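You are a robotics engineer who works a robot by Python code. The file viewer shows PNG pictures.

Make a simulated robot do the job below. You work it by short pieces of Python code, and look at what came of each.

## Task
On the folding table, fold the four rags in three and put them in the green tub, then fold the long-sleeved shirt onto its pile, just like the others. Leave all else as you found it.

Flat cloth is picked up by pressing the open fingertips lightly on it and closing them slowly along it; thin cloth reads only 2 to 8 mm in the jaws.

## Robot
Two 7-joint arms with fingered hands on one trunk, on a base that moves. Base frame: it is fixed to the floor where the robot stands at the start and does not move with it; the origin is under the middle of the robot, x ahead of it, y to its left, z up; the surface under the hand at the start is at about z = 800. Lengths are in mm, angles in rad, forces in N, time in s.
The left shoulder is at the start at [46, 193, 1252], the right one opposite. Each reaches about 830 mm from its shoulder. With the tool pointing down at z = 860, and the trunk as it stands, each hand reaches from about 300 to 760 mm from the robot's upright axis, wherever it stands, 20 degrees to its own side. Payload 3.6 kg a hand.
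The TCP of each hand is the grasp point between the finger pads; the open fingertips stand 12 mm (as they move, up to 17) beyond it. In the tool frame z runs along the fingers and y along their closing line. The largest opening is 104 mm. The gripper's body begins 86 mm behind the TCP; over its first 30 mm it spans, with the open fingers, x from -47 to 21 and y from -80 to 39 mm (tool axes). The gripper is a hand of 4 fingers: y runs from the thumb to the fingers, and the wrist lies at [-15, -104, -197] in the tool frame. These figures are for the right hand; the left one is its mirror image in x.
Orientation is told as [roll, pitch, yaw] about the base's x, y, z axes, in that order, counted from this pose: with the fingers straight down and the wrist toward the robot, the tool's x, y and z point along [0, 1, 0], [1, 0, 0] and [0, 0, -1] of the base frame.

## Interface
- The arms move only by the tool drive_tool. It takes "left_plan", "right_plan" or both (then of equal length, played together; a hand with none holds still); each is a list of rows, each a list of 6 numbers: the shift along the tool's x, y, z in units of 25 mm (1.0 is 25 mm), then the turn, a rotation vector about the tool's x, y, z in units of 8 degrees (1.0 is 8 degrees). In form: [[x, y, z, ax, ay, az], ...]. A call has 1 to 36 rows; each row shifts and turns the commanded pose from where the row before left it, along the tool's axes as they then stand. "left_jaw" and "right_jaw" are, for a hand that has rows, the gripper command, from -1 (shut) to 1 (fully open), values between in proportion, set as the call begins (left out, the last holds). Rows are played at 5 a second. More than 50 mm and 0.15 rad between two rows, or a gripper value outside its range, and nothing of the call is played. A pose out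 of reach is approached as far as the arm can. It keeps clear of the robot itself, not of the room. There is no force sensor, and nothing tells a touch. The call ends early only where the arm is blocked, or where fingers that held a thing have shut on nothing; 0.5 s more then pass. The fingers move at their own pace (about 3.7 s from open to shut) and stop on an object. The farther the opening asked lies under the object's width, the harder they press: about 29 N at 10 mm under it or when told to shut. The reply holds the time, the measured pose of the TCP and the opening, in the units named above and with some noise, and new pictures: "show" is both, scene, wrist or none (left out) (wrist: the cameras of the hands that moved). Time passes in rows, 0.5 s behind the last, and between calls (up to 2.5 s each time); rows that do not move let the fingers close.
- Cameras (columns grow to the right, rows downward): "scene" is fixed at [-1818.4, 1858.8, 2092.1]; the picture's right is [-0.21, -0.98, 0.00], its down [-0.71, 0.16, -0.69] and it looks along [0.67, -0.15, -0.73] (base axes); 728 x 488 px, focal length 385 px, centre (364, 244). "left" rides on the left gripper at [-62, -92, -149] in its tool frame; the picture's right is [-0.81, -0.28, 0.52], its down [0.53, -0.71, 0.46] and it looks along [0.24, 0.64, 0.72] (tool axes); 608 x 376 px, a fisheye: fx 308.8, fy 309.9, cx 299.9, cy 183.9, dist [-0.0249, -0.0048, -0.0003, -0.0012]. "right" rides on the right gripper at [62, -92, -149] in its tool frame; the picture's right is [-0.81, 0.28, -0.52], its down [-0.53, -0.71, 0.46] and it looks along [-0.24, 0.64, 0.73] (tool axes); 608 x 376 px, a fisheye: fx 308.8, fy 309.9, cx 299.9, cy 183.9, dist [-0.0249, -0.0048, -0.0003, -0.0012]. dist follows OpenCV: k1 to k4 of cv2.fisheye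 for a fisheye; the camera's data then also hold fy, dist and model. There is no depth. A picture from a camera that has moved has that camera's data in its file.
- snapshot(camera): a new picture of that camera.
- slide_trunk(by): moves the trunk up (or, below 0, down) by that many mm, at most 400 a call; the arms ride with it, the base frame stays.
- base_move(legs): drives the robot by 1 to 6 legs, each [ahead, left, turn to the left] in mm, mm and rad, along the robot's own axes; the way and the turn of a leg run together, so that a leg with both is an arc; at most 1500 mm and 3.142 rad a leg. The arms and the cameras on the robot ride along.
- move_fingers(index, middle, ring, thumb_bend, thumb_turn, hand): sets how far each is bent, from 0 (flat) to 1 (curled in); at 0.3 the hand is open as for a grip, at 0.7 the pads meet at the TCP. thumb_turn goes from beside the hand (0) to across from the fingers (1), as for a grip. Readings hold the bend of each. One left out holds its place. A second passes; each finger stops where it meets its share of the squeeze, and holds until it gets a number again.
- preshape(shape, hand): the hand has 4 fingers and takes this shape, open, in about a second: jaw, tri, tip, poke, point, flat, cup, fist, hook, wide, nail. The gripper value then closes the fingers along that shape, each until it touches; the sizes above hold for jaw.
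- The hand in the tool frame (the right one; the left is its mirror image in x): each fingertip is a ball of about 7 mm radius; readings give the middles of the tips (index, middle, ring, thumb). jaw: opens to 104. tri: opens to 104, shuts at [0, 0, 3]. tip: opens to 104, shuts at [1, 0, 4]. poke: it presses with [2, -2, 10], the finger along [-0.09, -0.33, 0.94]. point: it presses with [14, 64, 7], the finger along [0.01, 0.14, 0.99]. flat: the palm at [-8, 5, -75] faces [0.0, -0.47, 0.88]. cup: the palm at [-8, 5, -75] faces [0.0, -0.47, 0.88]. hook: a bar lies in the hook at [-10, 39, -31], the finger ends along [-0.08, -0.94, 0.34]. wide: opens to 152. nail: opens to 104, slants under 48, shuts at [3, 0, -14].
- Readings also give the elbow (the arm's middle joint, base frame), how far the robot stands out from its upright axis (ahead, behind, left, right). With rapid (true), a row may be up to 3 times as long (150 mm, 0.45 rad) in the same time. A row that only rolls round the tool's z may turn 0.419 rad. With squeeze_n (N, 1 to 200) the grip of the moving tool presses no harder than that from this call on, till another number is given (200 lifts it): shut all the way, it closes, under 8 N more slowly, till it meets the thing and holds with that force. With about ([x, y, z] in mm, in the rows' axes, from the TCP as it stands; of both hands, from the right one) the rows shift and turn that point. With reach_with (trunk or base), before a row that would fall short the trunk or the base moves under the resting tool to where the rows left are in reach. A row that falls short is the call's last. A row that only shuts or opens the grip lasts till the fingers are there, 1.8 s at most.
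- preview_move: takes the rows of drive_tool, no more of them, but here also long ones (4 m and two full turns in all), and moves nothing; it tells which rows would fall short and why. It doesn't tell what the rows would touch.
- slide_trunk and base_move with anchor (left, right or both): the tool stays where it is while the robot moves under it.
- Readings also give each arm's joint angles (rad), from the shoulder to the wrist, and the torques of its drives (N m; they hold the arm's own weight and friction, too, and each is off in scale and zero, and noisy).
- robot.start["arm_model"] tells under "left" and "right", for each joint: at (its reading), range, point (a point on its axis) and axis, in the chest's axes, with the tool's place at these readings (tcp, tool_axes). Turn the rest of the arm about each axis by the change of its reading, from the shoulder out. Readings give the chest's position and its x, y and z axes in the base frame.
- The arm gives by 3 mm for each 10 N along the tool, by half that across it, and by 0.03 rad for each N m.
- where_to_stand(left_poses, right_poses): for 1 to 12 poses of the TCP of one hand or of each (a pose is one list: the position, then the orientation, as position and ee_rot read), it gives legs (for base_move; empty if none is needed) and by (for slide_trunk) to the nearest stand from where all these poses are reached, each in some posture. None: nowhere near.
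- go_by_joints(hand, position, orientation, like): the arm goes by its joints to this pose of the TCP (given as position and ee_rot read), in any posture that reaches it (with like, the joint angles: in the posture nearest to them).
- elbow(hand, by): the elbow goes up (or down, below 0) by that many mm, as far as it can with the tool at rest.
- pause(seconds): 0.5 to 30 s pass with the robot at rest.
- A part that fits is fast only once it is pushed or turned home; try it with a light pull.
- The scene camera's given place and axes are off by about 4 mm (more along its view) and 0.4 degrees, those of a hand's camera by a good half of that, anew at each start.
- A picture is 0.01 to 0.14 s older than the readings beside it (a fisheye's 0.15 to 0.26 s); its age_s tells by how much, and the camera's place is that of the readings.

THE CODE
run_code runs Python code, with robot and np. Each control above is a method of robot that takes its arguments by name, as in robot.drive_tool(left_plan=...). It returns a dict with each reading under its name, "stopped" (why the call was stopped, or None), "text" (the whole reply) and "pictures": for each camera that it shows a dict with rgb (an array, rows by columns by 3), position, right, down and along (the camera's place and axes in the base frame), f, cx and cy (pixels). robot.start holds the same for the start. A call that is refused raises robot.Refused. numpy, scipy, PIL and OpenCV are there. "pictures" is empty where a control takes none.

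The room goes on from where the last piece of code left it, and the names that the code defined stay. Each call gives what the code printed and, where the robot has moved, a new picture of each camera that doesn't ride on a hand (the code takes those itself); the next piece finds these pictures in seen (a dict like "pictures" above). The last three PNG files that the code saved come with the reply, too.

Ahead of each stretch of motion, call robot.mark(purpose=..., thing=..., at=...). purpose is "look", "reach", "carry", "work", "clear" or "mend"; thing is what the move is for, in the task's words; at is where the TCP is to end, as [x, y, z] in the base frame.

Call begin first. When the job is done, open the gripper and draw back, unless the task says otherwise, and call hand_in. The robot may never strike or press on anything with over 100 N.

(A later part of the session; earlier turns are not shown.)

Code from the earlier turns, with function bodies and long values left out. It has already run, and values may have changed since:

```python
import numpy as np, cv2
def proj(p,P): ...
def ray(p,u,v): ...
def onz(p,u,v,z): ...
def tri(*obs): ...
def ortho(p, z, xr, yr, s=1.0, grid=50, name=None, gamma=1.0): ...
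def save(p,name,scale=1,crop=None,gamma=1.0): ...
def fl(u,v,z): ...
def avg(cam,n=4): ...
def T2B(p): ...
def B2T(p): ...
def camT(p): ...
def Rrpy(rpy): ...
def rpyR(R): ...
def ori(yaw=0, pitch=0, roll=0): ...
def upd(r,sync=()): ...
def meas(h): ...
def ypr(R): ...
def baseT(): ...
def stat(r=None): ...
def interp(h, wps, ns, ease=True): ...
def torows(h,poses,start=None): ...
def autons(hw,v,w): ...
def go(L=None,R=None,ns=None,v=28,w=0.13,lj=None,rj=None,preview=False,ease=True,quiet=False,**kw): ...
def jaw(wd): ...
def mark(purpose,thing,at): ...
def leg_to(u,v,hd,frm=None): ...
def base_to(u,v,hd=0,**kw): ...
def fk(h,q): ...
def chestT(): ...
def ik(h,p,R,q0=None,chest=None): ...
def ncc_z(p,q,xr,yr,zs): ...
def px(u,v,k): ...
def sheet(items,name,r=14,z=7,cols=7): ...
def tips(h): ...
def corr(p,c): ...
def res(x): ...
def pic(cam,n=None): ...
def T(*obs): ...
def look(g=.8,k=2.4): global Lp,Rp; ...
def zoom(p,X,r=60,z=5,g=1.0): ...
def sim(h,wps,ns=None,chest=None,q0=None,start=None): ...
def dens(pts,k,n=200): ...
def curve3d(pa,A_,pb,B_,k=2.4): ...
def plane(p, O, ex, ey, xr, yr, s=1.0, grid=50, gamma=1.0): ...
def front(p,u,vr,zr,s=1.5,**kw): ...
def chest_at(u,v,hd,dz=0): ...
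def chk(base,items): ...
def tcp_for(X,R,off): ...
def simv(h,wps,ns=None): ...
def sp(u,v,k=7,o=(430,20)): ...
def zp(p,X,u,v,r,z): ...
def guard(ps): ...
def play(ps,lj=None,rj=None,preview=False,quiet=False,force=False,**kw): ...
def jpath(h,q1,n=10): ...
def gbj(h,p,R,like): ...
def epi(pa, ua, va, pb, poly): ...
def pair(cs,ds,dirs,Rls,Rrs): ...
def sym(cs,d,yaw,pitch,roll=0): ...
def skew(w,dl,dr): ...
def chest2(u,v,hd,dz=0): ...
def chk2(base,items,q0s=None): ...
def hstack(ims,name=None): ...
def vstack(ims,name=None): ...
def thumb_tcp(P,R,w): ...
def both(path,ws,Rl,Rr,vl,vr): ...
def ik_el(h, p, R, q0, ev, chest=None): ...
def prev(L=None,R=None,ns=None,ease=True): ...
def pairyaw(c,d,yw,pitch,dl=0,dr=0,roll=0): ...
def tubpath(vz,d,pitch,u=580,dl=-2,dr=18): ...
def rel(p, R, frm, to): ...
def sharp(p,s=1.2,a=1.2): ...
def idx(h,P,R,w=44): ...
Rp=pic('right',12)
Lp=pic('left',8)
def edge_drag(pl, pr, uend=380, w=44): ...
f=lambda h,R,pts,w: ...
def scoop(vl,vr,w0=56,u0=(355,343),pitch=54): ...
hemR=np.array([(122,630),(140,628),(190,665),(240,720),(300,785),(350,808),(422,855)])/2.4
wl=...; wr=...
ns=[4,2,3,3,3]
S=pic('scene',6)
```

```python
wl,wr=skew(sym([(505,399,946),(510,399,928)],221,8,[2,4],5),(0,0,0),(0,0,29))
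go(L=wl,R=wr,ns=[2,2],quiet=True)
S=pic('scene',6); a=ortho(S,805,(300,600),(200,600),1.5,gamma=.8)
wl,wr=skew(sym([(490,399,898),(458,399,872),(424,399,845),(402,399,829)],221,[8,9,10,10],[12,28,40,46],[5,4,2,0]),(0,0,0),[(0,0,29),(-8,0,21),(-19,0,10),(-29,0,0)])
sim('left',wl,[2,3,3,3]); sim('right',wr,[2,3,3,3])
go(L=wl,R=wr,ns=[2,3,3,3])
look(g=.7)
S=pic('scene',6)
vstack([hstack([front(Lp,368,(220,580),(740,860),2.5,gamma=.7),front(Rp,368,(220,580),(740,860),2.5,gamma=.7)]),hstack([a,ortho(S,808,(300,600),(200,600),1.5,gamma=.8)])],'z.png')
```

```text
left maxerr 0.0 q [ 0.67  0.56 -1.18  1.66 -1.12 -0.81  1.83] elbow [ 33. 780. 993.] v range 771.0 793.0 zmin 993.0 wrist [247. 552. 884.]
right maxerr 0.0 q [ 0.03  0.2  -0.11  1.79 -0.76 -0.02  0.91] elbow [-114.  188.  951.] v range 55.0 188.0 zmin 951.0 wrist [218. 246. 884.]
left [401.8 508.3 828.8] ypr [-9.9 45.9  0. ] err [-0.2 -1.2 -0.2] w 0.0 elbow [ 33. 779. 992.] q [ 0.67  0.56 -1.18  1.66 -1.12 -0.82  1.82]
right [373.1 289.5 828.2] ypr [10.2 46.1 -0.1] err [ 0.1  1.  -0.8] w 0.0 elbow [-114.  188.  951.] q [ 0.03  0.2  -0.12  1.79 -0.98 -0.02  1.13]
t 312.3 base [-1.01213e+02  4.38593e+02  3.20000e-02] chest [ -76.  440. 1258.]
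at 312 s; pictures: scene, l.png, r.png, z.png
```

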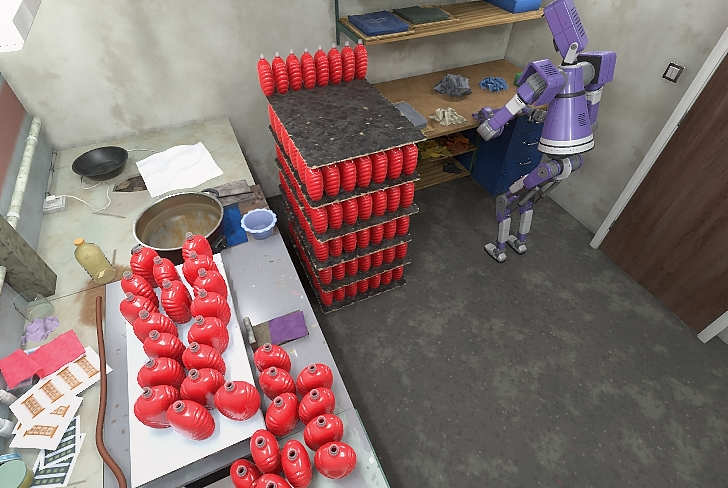

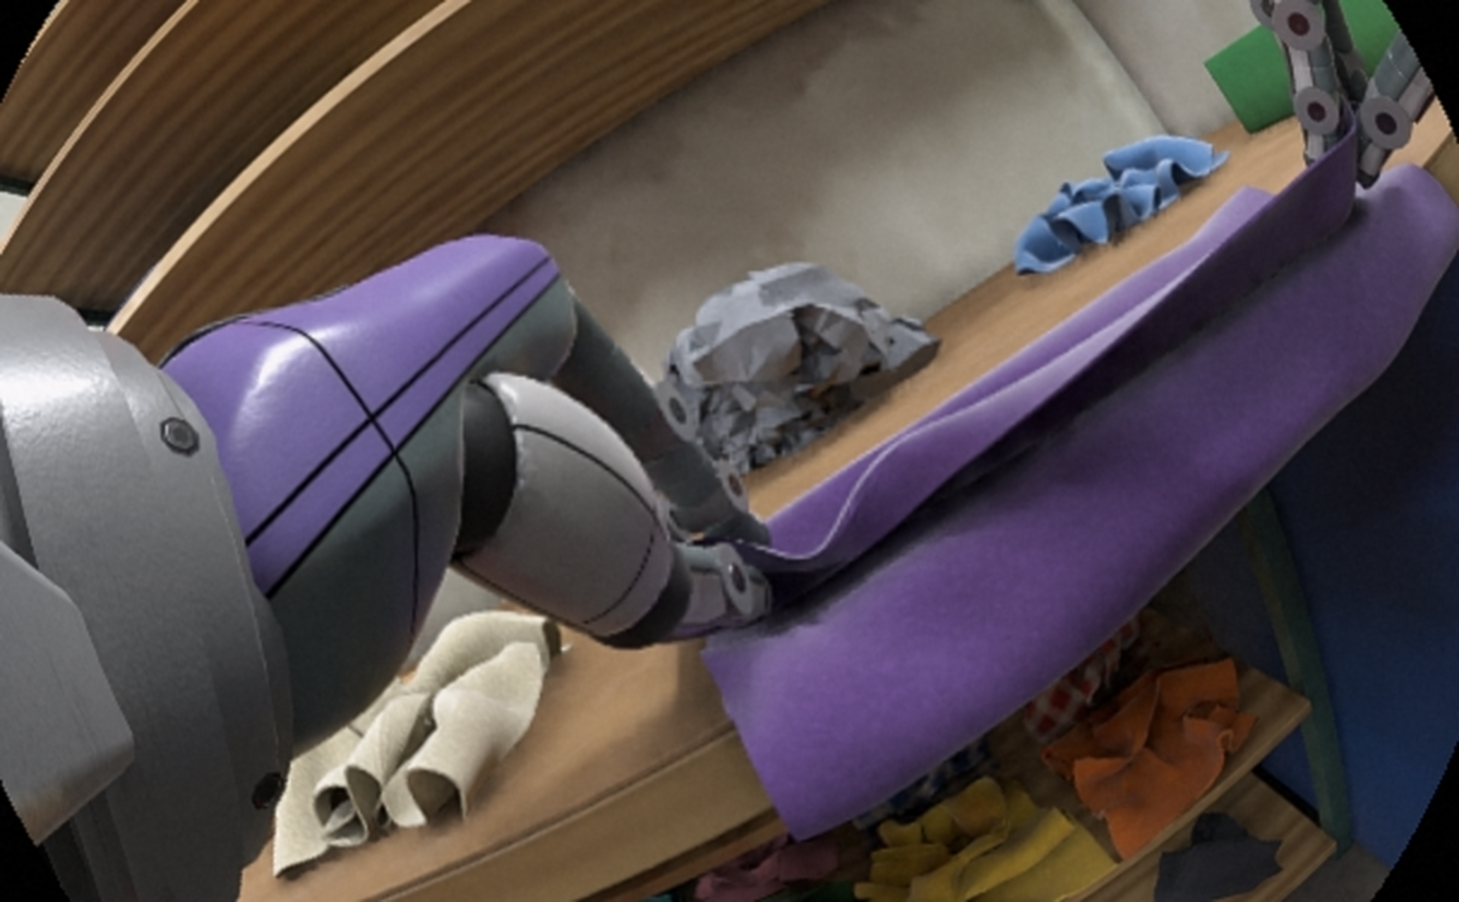

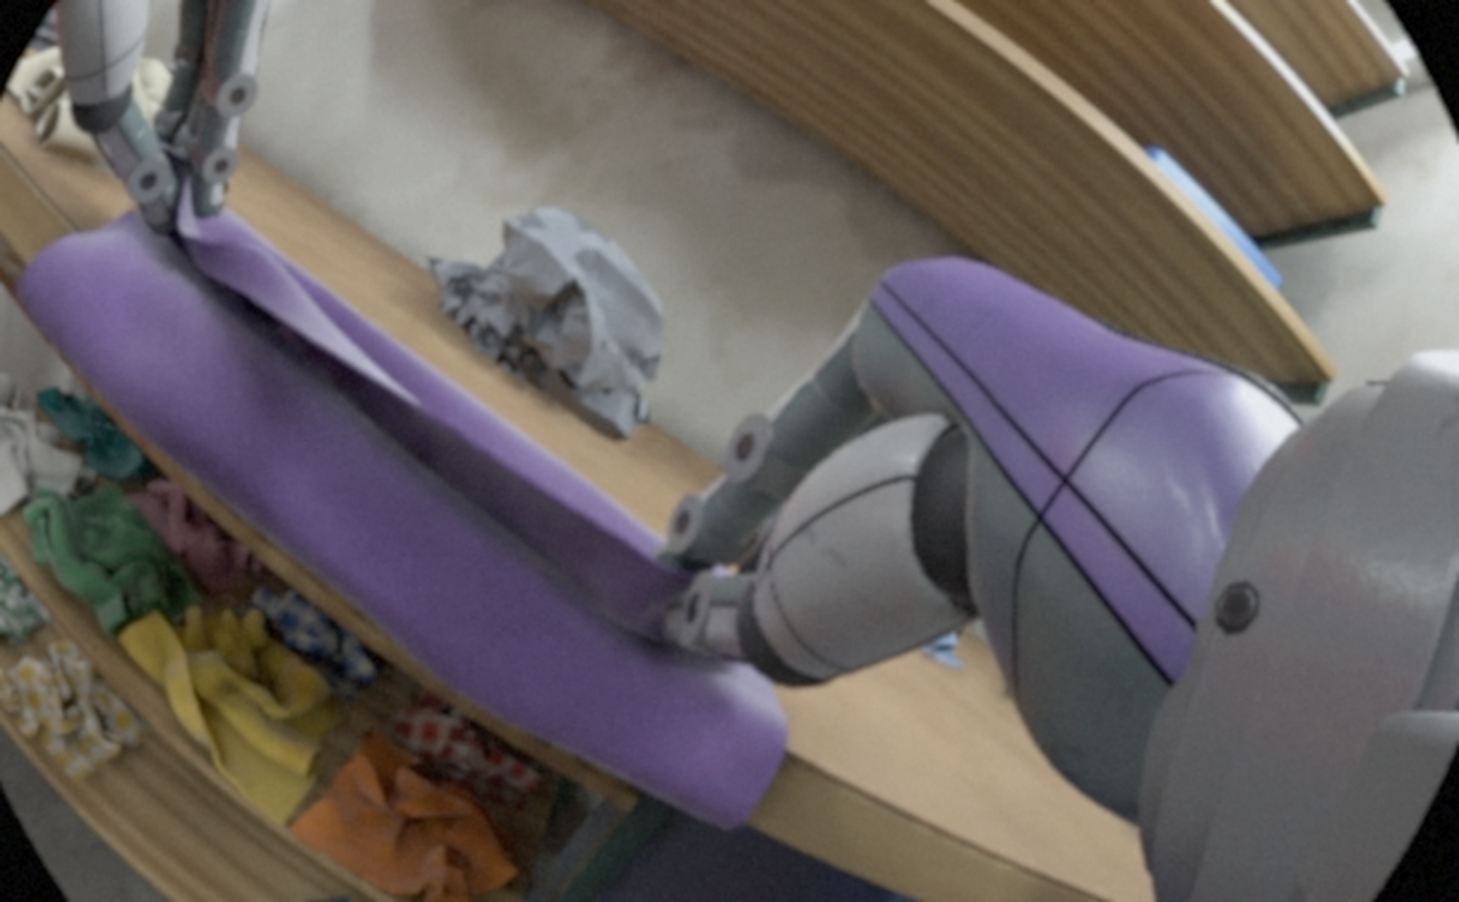

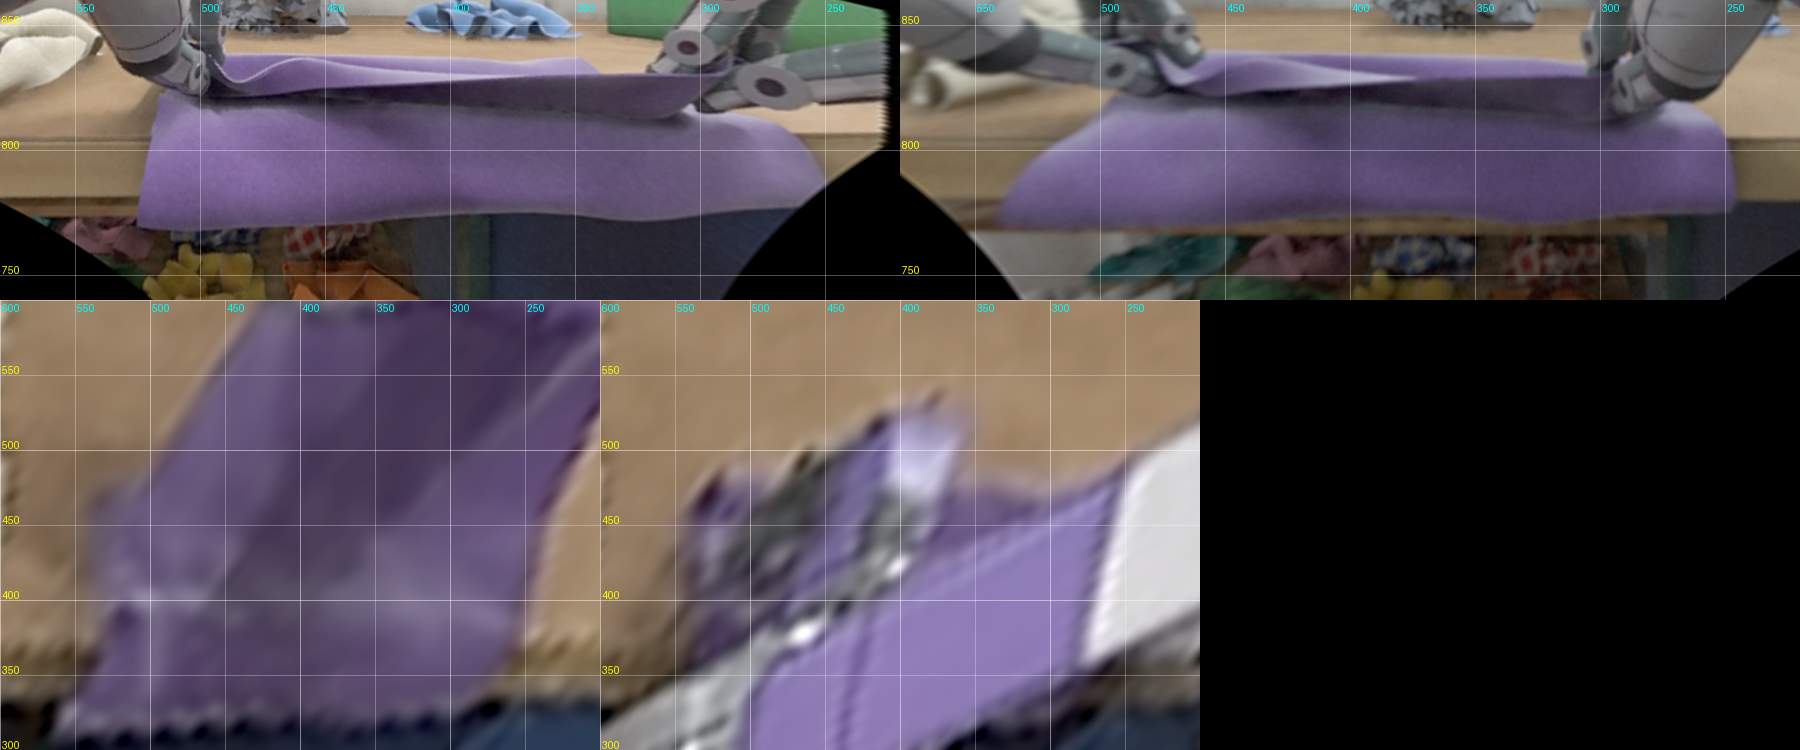

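```python
wl,wr=skew(sym([(393,399,830)],221,10,50,0),(0,0,0),(-29,0,-2))
go(L=wl,R=wr,ns=[2],quiet=True)
Rl,Rr=ori(-10,54,0),ori(10,54,0)
go(L=[(thumb_tcp((378,508,824),Rl,26),Rl),(thumb_tcp((333,500,822),Rl,56),Rl)],R=[(thumb_tcp((354,290,821),Rr,26),Rr),(thumb_tcp((328,295,816),Rr,56),Rr)],ns=[5,5],lj=jaw(66),rj=jaw(66),ease=False,quiet=True)
Rl,Rr=ori(-12,58,0),ori(12,58,0)
mark('reach','purple rag',(380,390,815))
go(L=[(thumb_tcp((328,485,778),Rl,66),Rl),(thumb_tcp((338,475,754),Rl,66),Rl)],R=[(thumb_tcp((328,302,778),Rr,66),Rr),(thumb_tcp((338,305,754),Rr,66),Rr)],ns=[3,2])
look(g=.7)
S=pic('scene',6)
vstack([hstack([front(Lp,360,(220,580),(735,860),2.5,gamma=.7),front(Rp,360,(220,580),(735,860),2.5,gamma=.7)]),hstack([ortho(S,812,(300,600),(200,600),1.5,gamma=.8)])],'z.png')
print(tips('right').round(),tips('left').round())
```

```text
left [357.5 470.4 790.4] ypr [-11.6  58.1  -0.2] err [ 0.3 -0.5  0.3] w 65.1 elbow [ 15. 735. 966.] q [ 0.59  0.41 -1.29  1.37 -1.64 -1.01  2.24]
right [357.  310.  789.9] ypr [11.8 58.3 -0. ] err [-0.2  0.9 -0.2] w 67.2 elbow [-111.  257.  944.] q [ 0.05 -0.04  0.06  1.46 -0.48  0.55  0.42]
t 317.5 base [-1.01213e+02  4.38593e+02  3.20000e-02] chest [ -76.  440. 1258.]
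[[380. 321. 822.]
 [383. 304. 821.]
 [383. 287. 824.]
 [338. 306. 754.]] [[381. 460. 822.]
 [384. 477. 822.]
 [385. 492. 825.]
 [339. 475. 754.]]
at 317 s; pictures: scene, l.png, r.png, z.png
```

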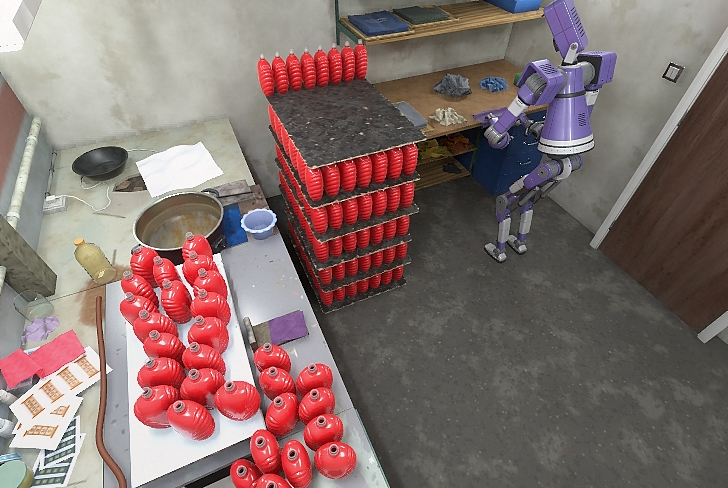

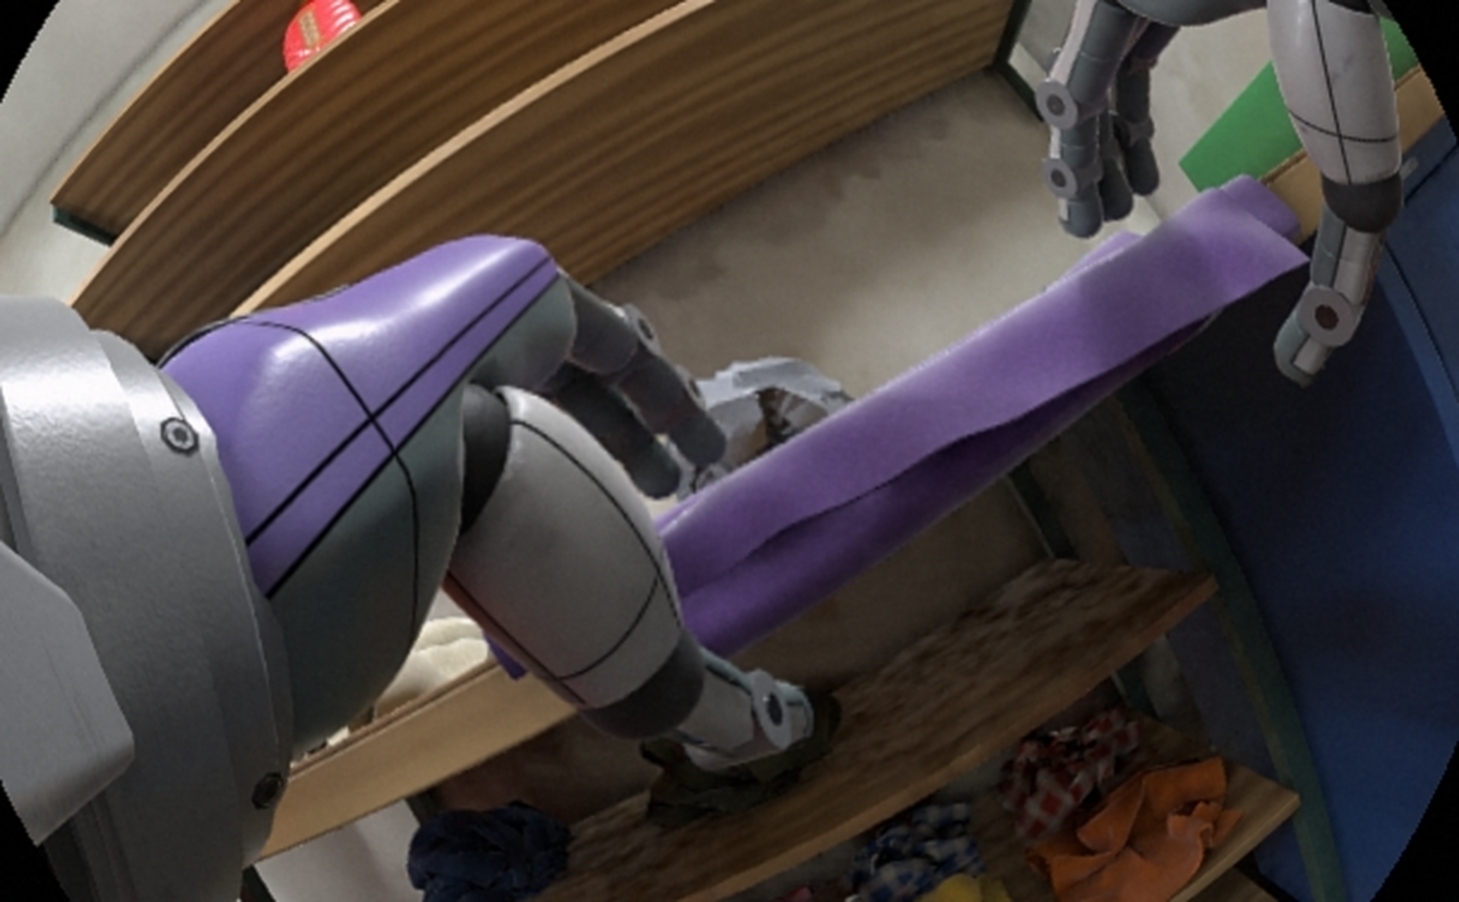

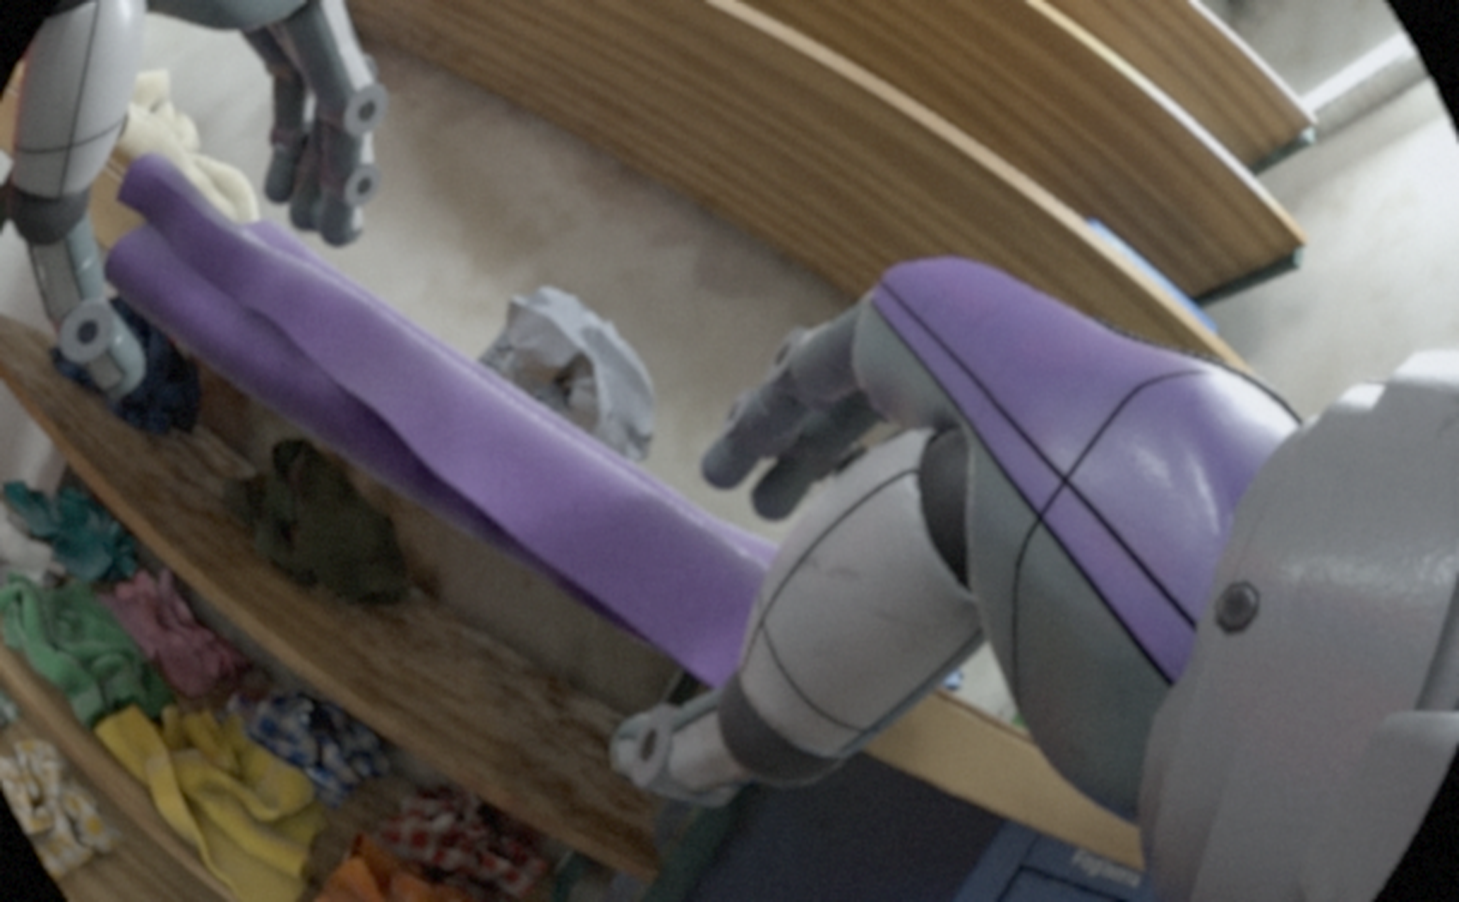

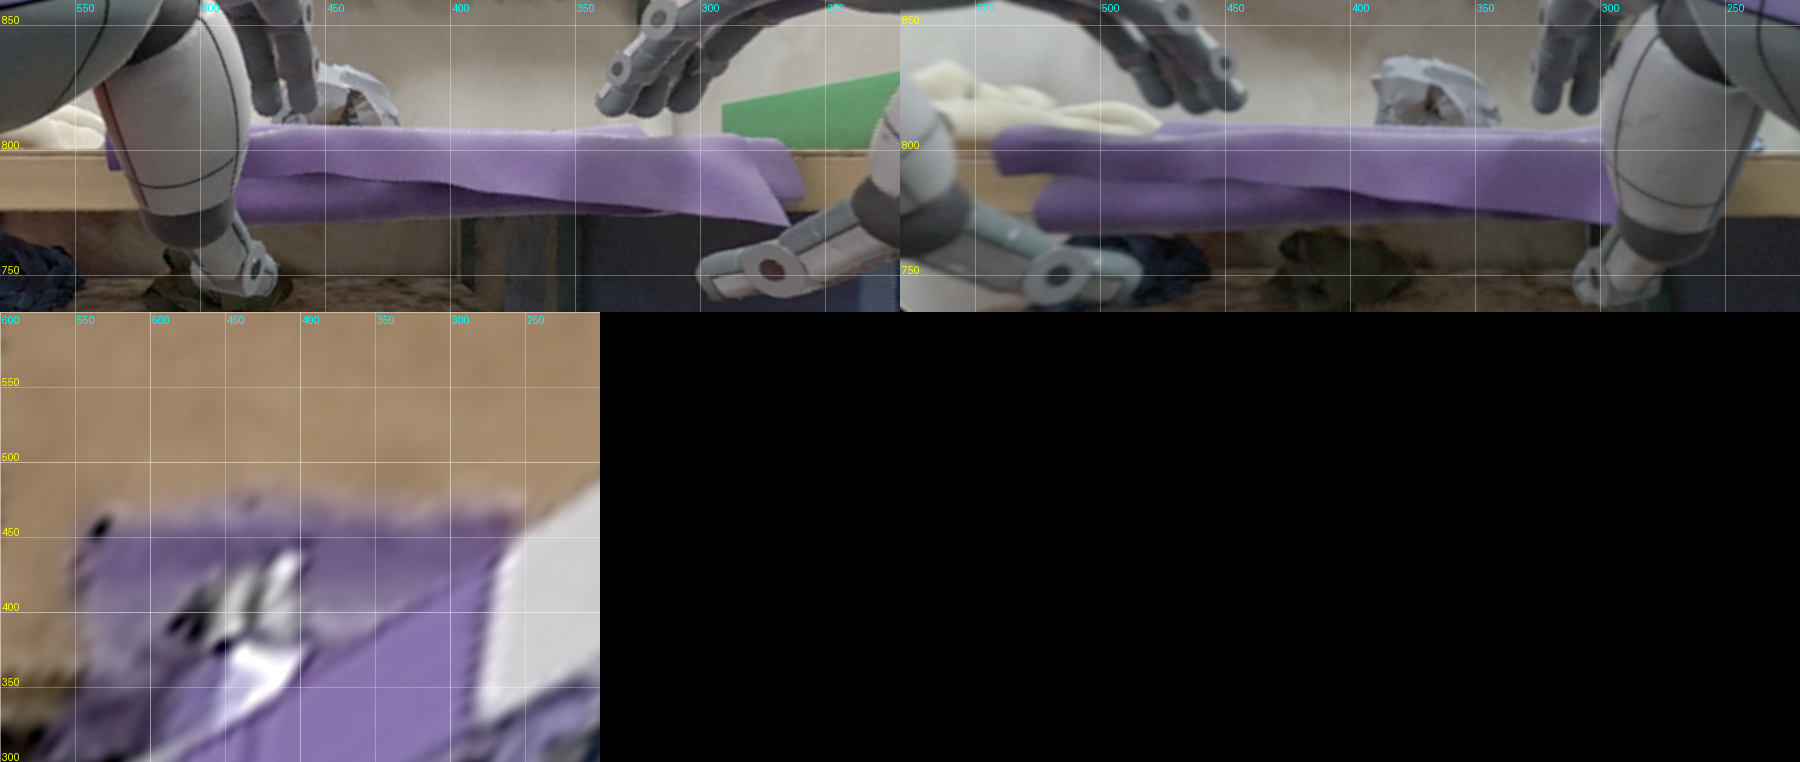

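```python
import inspect
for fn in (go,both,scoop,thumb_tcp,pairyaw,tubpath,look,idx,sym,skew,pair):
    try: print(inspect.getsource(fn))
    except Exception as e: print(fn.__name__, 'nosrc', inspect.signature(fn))
stat()
look(1.0)
```

```text
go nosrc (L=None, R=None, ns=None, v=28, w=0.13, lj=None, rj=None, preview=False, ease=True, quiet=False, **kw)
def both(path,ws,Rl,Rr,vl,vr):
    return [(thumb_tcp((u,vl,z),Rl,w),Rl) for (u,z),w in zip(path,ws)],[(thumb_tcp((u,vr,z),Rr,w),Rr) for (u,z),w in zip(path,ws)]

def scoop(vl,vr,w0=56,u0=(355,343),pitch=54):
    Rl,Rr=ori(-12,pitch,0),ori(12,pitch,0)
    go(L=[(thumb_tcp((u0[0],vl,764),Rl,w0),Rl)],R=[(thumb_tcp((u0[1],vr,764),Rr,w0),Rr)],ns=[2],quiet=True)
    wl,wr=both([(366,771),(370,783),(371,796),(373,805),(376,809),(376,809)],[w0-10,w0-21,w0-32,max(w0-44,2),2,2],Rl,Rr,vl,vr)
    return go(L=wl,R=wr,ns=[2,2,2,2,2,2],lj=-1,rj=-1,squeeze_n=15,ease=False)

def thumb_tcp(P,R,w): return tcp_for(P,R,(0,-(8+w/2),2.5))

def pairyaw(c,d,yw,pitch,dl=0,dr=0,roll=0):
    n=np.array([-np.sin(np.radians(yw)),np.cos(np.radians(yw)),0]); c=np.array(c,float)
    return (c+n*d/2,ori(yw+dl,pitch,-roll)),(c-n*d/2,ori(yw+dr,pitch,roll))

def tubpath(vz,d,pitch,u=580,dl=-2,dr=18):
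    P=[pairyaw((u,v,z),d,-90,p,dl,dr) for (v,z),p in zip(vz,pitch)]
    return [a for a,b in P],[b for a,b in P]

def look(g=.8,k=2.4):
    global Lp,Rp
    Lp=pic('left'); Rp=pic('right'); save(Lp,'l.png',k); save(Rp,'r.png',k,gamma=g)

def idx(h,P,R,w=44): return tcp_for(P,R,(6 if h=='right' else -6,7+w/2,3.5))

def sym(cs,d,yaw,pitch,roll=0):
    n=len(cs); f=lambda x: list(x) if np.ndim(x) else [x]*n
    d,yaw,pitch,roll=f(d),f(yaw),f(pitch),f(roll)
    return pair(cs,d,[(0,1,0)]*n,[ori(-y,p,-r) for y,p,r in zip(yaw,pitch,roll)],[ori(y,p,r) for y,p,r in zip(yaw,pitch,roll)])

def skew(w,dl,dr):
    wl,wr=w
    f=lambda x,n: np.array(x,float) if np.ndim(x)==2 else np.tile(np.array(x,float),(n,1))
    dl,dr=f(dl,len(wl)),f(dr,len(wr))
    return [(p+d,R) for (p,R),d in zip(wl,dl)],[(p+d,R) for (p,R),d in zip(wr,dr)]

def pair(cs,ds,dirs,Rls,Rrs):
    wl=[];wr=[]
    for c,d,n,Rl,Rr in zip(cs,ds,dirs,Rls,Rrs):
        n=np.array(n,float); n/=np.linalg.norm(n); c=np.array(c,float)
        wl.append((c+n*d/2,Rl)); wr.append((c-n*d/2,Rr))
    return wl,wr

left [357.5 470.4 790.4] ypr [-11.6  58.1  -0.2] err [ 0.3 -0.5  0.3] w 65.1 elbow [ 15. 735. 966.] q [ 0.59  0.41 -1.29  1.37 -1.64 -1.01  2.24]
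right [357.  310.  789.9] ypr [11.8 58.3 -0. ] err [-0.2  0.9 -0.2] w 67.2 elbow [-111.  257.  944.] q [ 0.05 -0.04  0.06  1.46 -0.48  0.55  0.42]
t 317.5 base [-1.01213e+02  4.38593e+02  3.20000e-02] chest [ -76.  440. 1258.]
at 317 s; pictures: l.png, r.png
```

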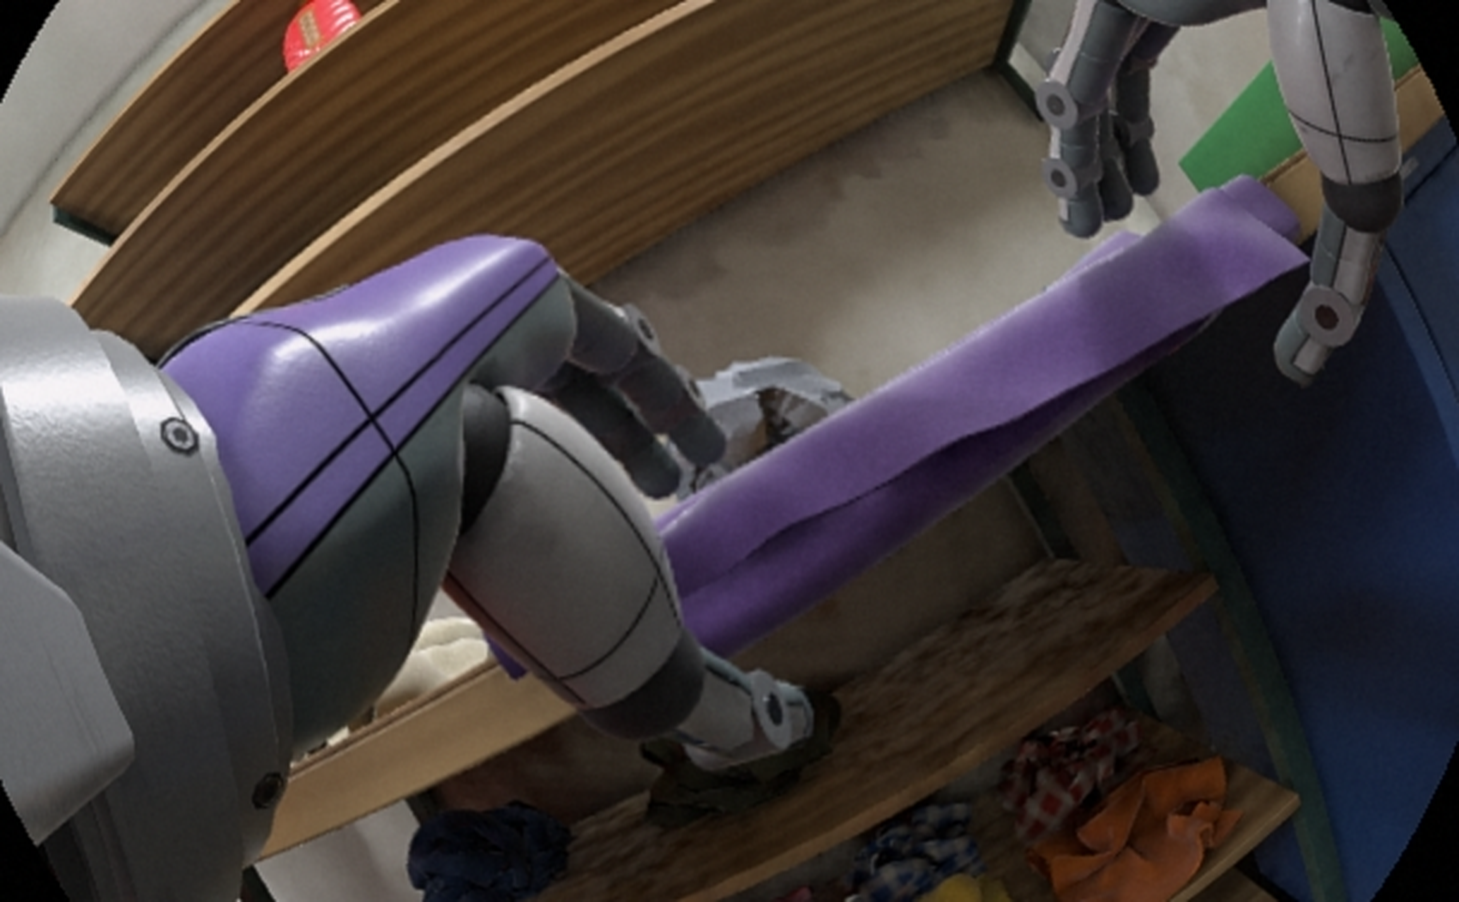

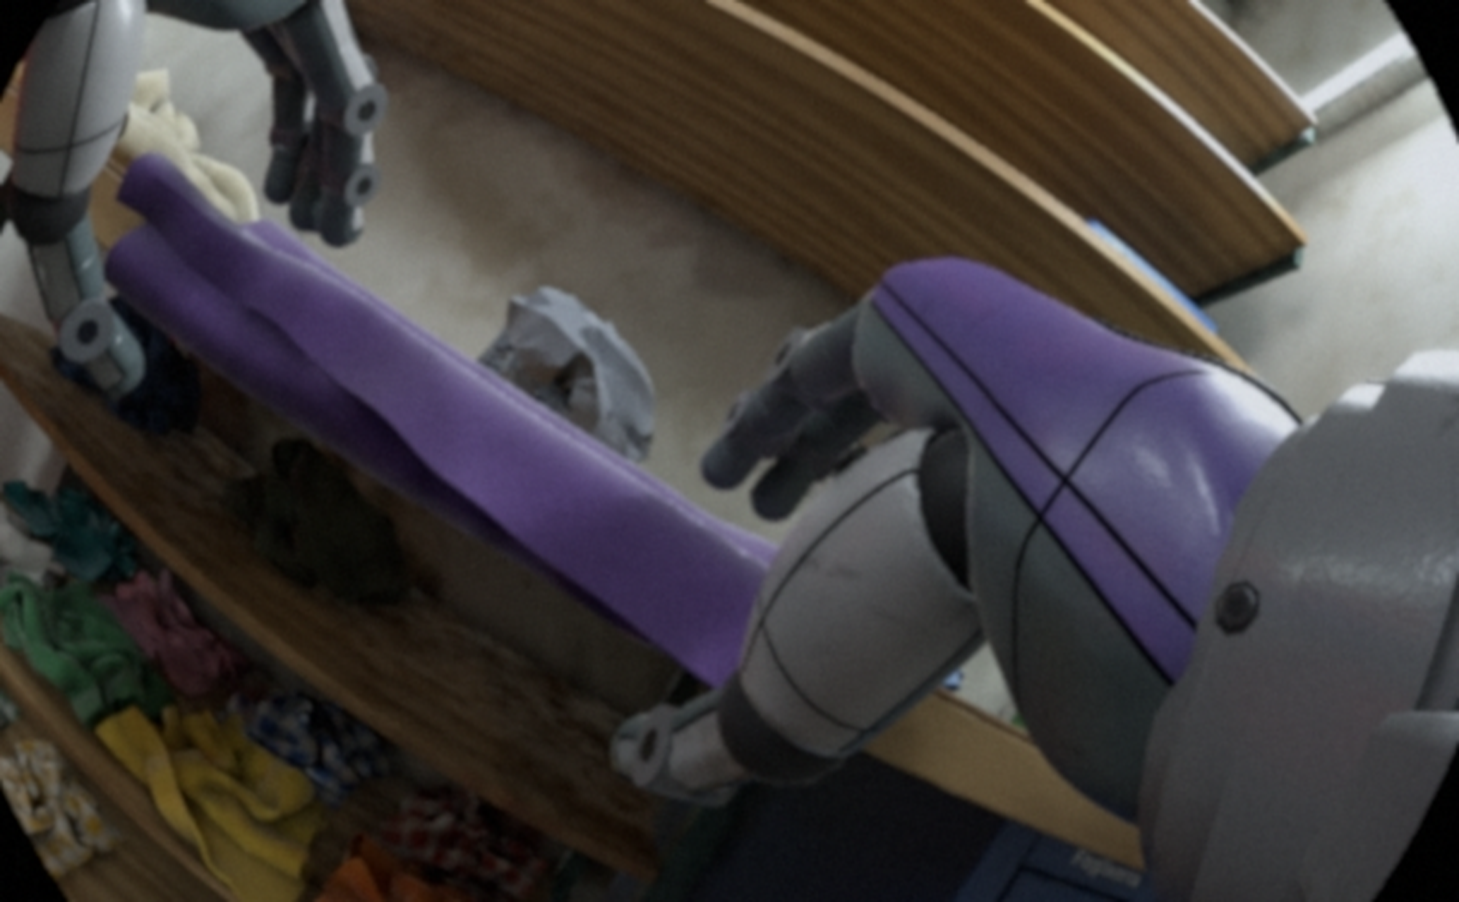

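```python
mark('reach','purple rag',(380,390,812))
Rl,Rr=ori(-12,58,0),ori(12,58,0)
wl,wr=both([(360,755),(375,758)],[66,66],Rl,Rr,475,305)
print(prev(L=wl,R=wr,ns=[2,2])[:200])
go(L=wl,R=wr,ns=[2,2],quiet=True)
wl,wr=both([(372,773),(369,785),(370,798),(373,806),(376,809),(376,809)],[56,45,34,22,10,2],Rl,Rr,475,305)
go(L=wl,R=wr,ns=[2,2,2,2,2,3],lj=-1,rj=-1,squeeze_n=15,ease=False)
look(1.0)
```

```text
every row is in reach
left fingertips at the last pose, as now bent (base frame): [[319.0, 532.0, 826.0], [319.0, 549.0, 826.0], [317.0, 565.0, 828.0], [275.0, 539.0, 758.0]]
right fingertips at the l
left [377.9 474.3 817.5] ypr [-11.7  58.   -0.1] err [-0.6 -0.1 -0.5] w 0.0 elbow [ 21. 745. 972.] q [ 0.61  0.44 -1.24  1.46 -1.57 -0.94  2.16]
right [378.5 306.5 817. ] ypr [11.8 58.2 -0. ] err [-0.1  1.  -1. ] w 0.0 elbow [-103.  238.  943.] q [ 0.07  0.03  0.    1.54 -0.41  0.42  0.42]
t 321.9 base [-1.01213e+02  4.38593e+02  3.20000e-02] chest [ -76.  440. 1258.]
at 322 s; pictures: scene, l.png, r.png
```

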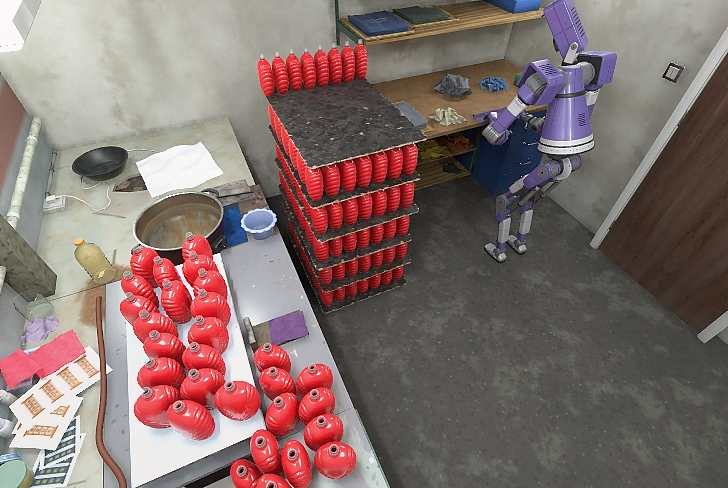

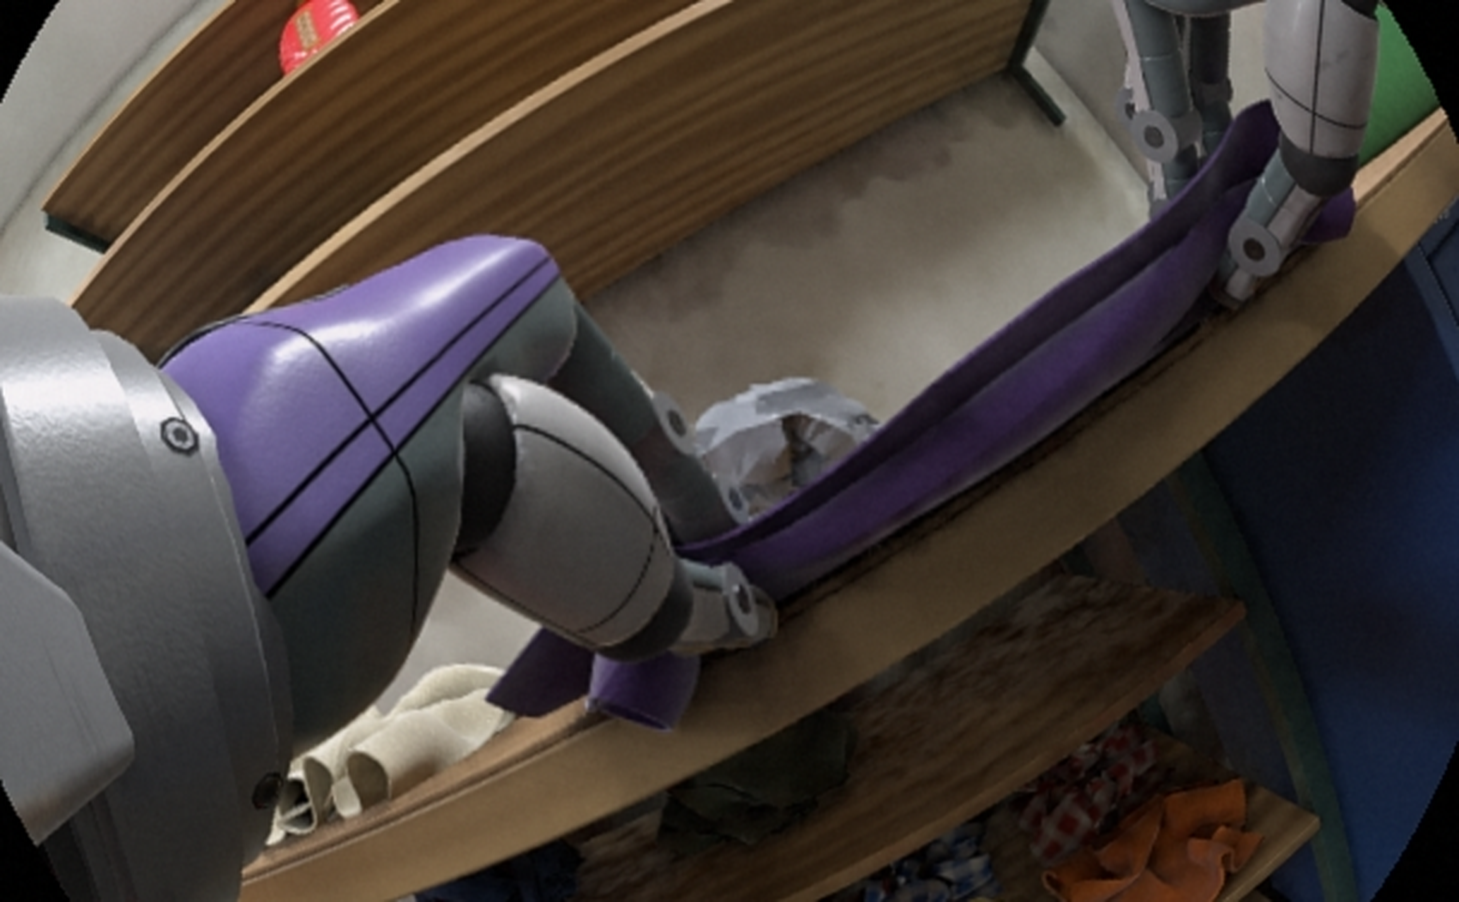

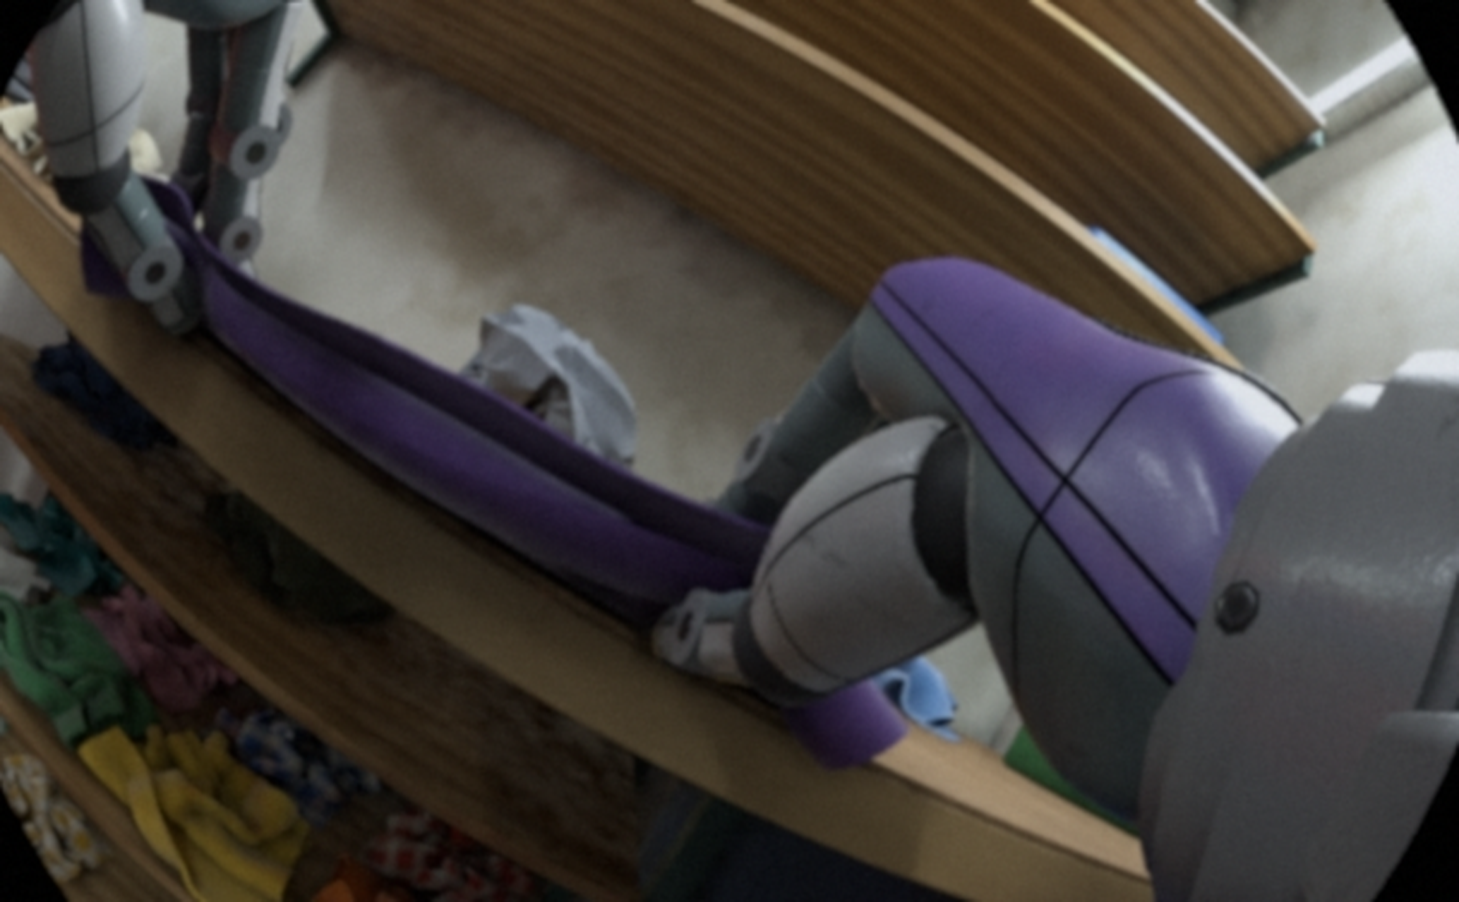

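```python
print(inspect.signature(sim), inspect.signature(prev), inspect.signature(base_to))
def relbase(a,l,z,b=None):
    u,v,h=b if b is not None else (-101.2,438.6,0.032)
    return np.array([u+a*np.cos(h)-l*np.sin(h),v+a*np.sin(h)+l*np.cos(h),z])
c=relbase(553,121,1052); print(c)
w1=sym([(405,390,850),(440,392,915)],168,[12,10],[48,32])
a=pairyaw((468,440,990),169,-10,16,-6,14)
b=pairyaw(c,170,-40.2,10,-2,18)
WL=w1[0]+[a[0],b[0]]; WR=w1[1]+[a[1],b[1]]
print(prev(L=WL,R=WR,ns=[3,4,6,8])[:400])
print(sim('left',WL,[3,4,6,8]))
print(sim('right',WR,[3,4,6,8]))
```

```text
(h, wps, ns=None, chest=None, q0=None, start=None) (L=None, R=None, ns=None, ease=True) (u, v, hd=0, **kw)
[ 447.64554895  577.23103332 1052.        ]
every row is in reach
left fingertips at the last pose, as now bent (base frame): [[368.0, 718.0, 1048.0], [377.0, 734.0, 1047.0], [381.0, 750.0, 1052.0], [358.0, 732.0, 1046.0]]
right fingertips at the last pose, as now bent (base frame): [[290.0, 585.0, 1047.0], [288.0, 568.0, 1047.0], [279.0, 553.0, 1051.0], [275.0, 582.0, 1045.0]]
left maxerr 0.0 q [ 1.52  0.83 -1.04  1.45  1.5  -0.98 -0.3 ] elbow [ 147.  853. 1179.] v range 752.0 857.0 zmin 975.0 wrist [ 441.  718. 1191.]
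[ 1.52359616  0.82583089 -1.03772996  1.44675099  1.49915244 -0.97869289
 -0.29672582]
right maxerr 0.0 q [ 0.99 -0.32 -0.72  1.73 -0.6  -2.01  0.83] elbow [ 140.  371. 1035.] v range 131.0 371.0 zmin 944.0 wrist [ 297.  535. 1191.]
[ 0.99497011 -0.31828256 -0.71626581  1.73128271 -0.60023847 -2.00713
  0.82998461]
at 324 s; pictures: scene
```

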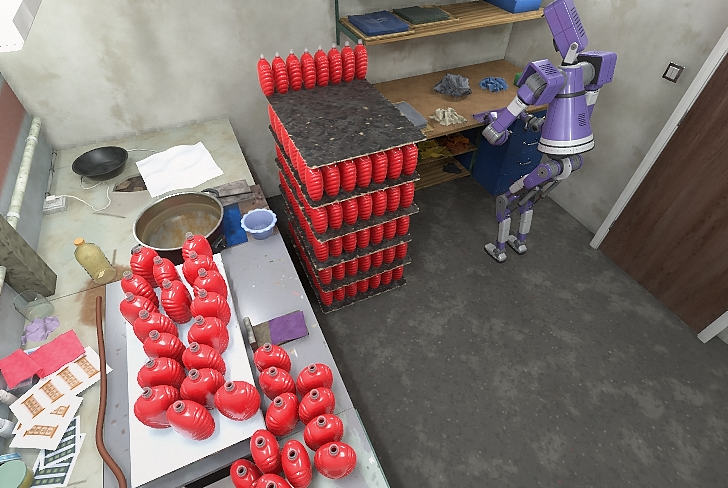

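```python
mark('carry','purple rag',(468,440,990))
go(L=WL[:3],R=WR[:3],ns=[3,4,7])
look(1.0)
```

```text
left [482.5 522.5 989.9] ypr [-16.   16.1  -0.1] err [-0.2 -0.7 -0.1] w 0.0 elbow [ 157.  802. 1108.] q [ 1.29  0.62 -1.08  1.8   0.48 -1.06  0.81]
right [453.4 357.8 989.6] ypr [ 4.  16.  -0.2] err [ 0.1  1.  -0.4] w 0.0 elbow [111. 182. 992.] q [ 0.8   0.28 -0.47  2.    0.04 -1.45  0.51]
t 327.4 base [-1.01213e+02  4.38593e+02  3.20000e-02] chest [ -76.  440. 1259.]
at 328 s; pictures: scene, l.png, r.png
```

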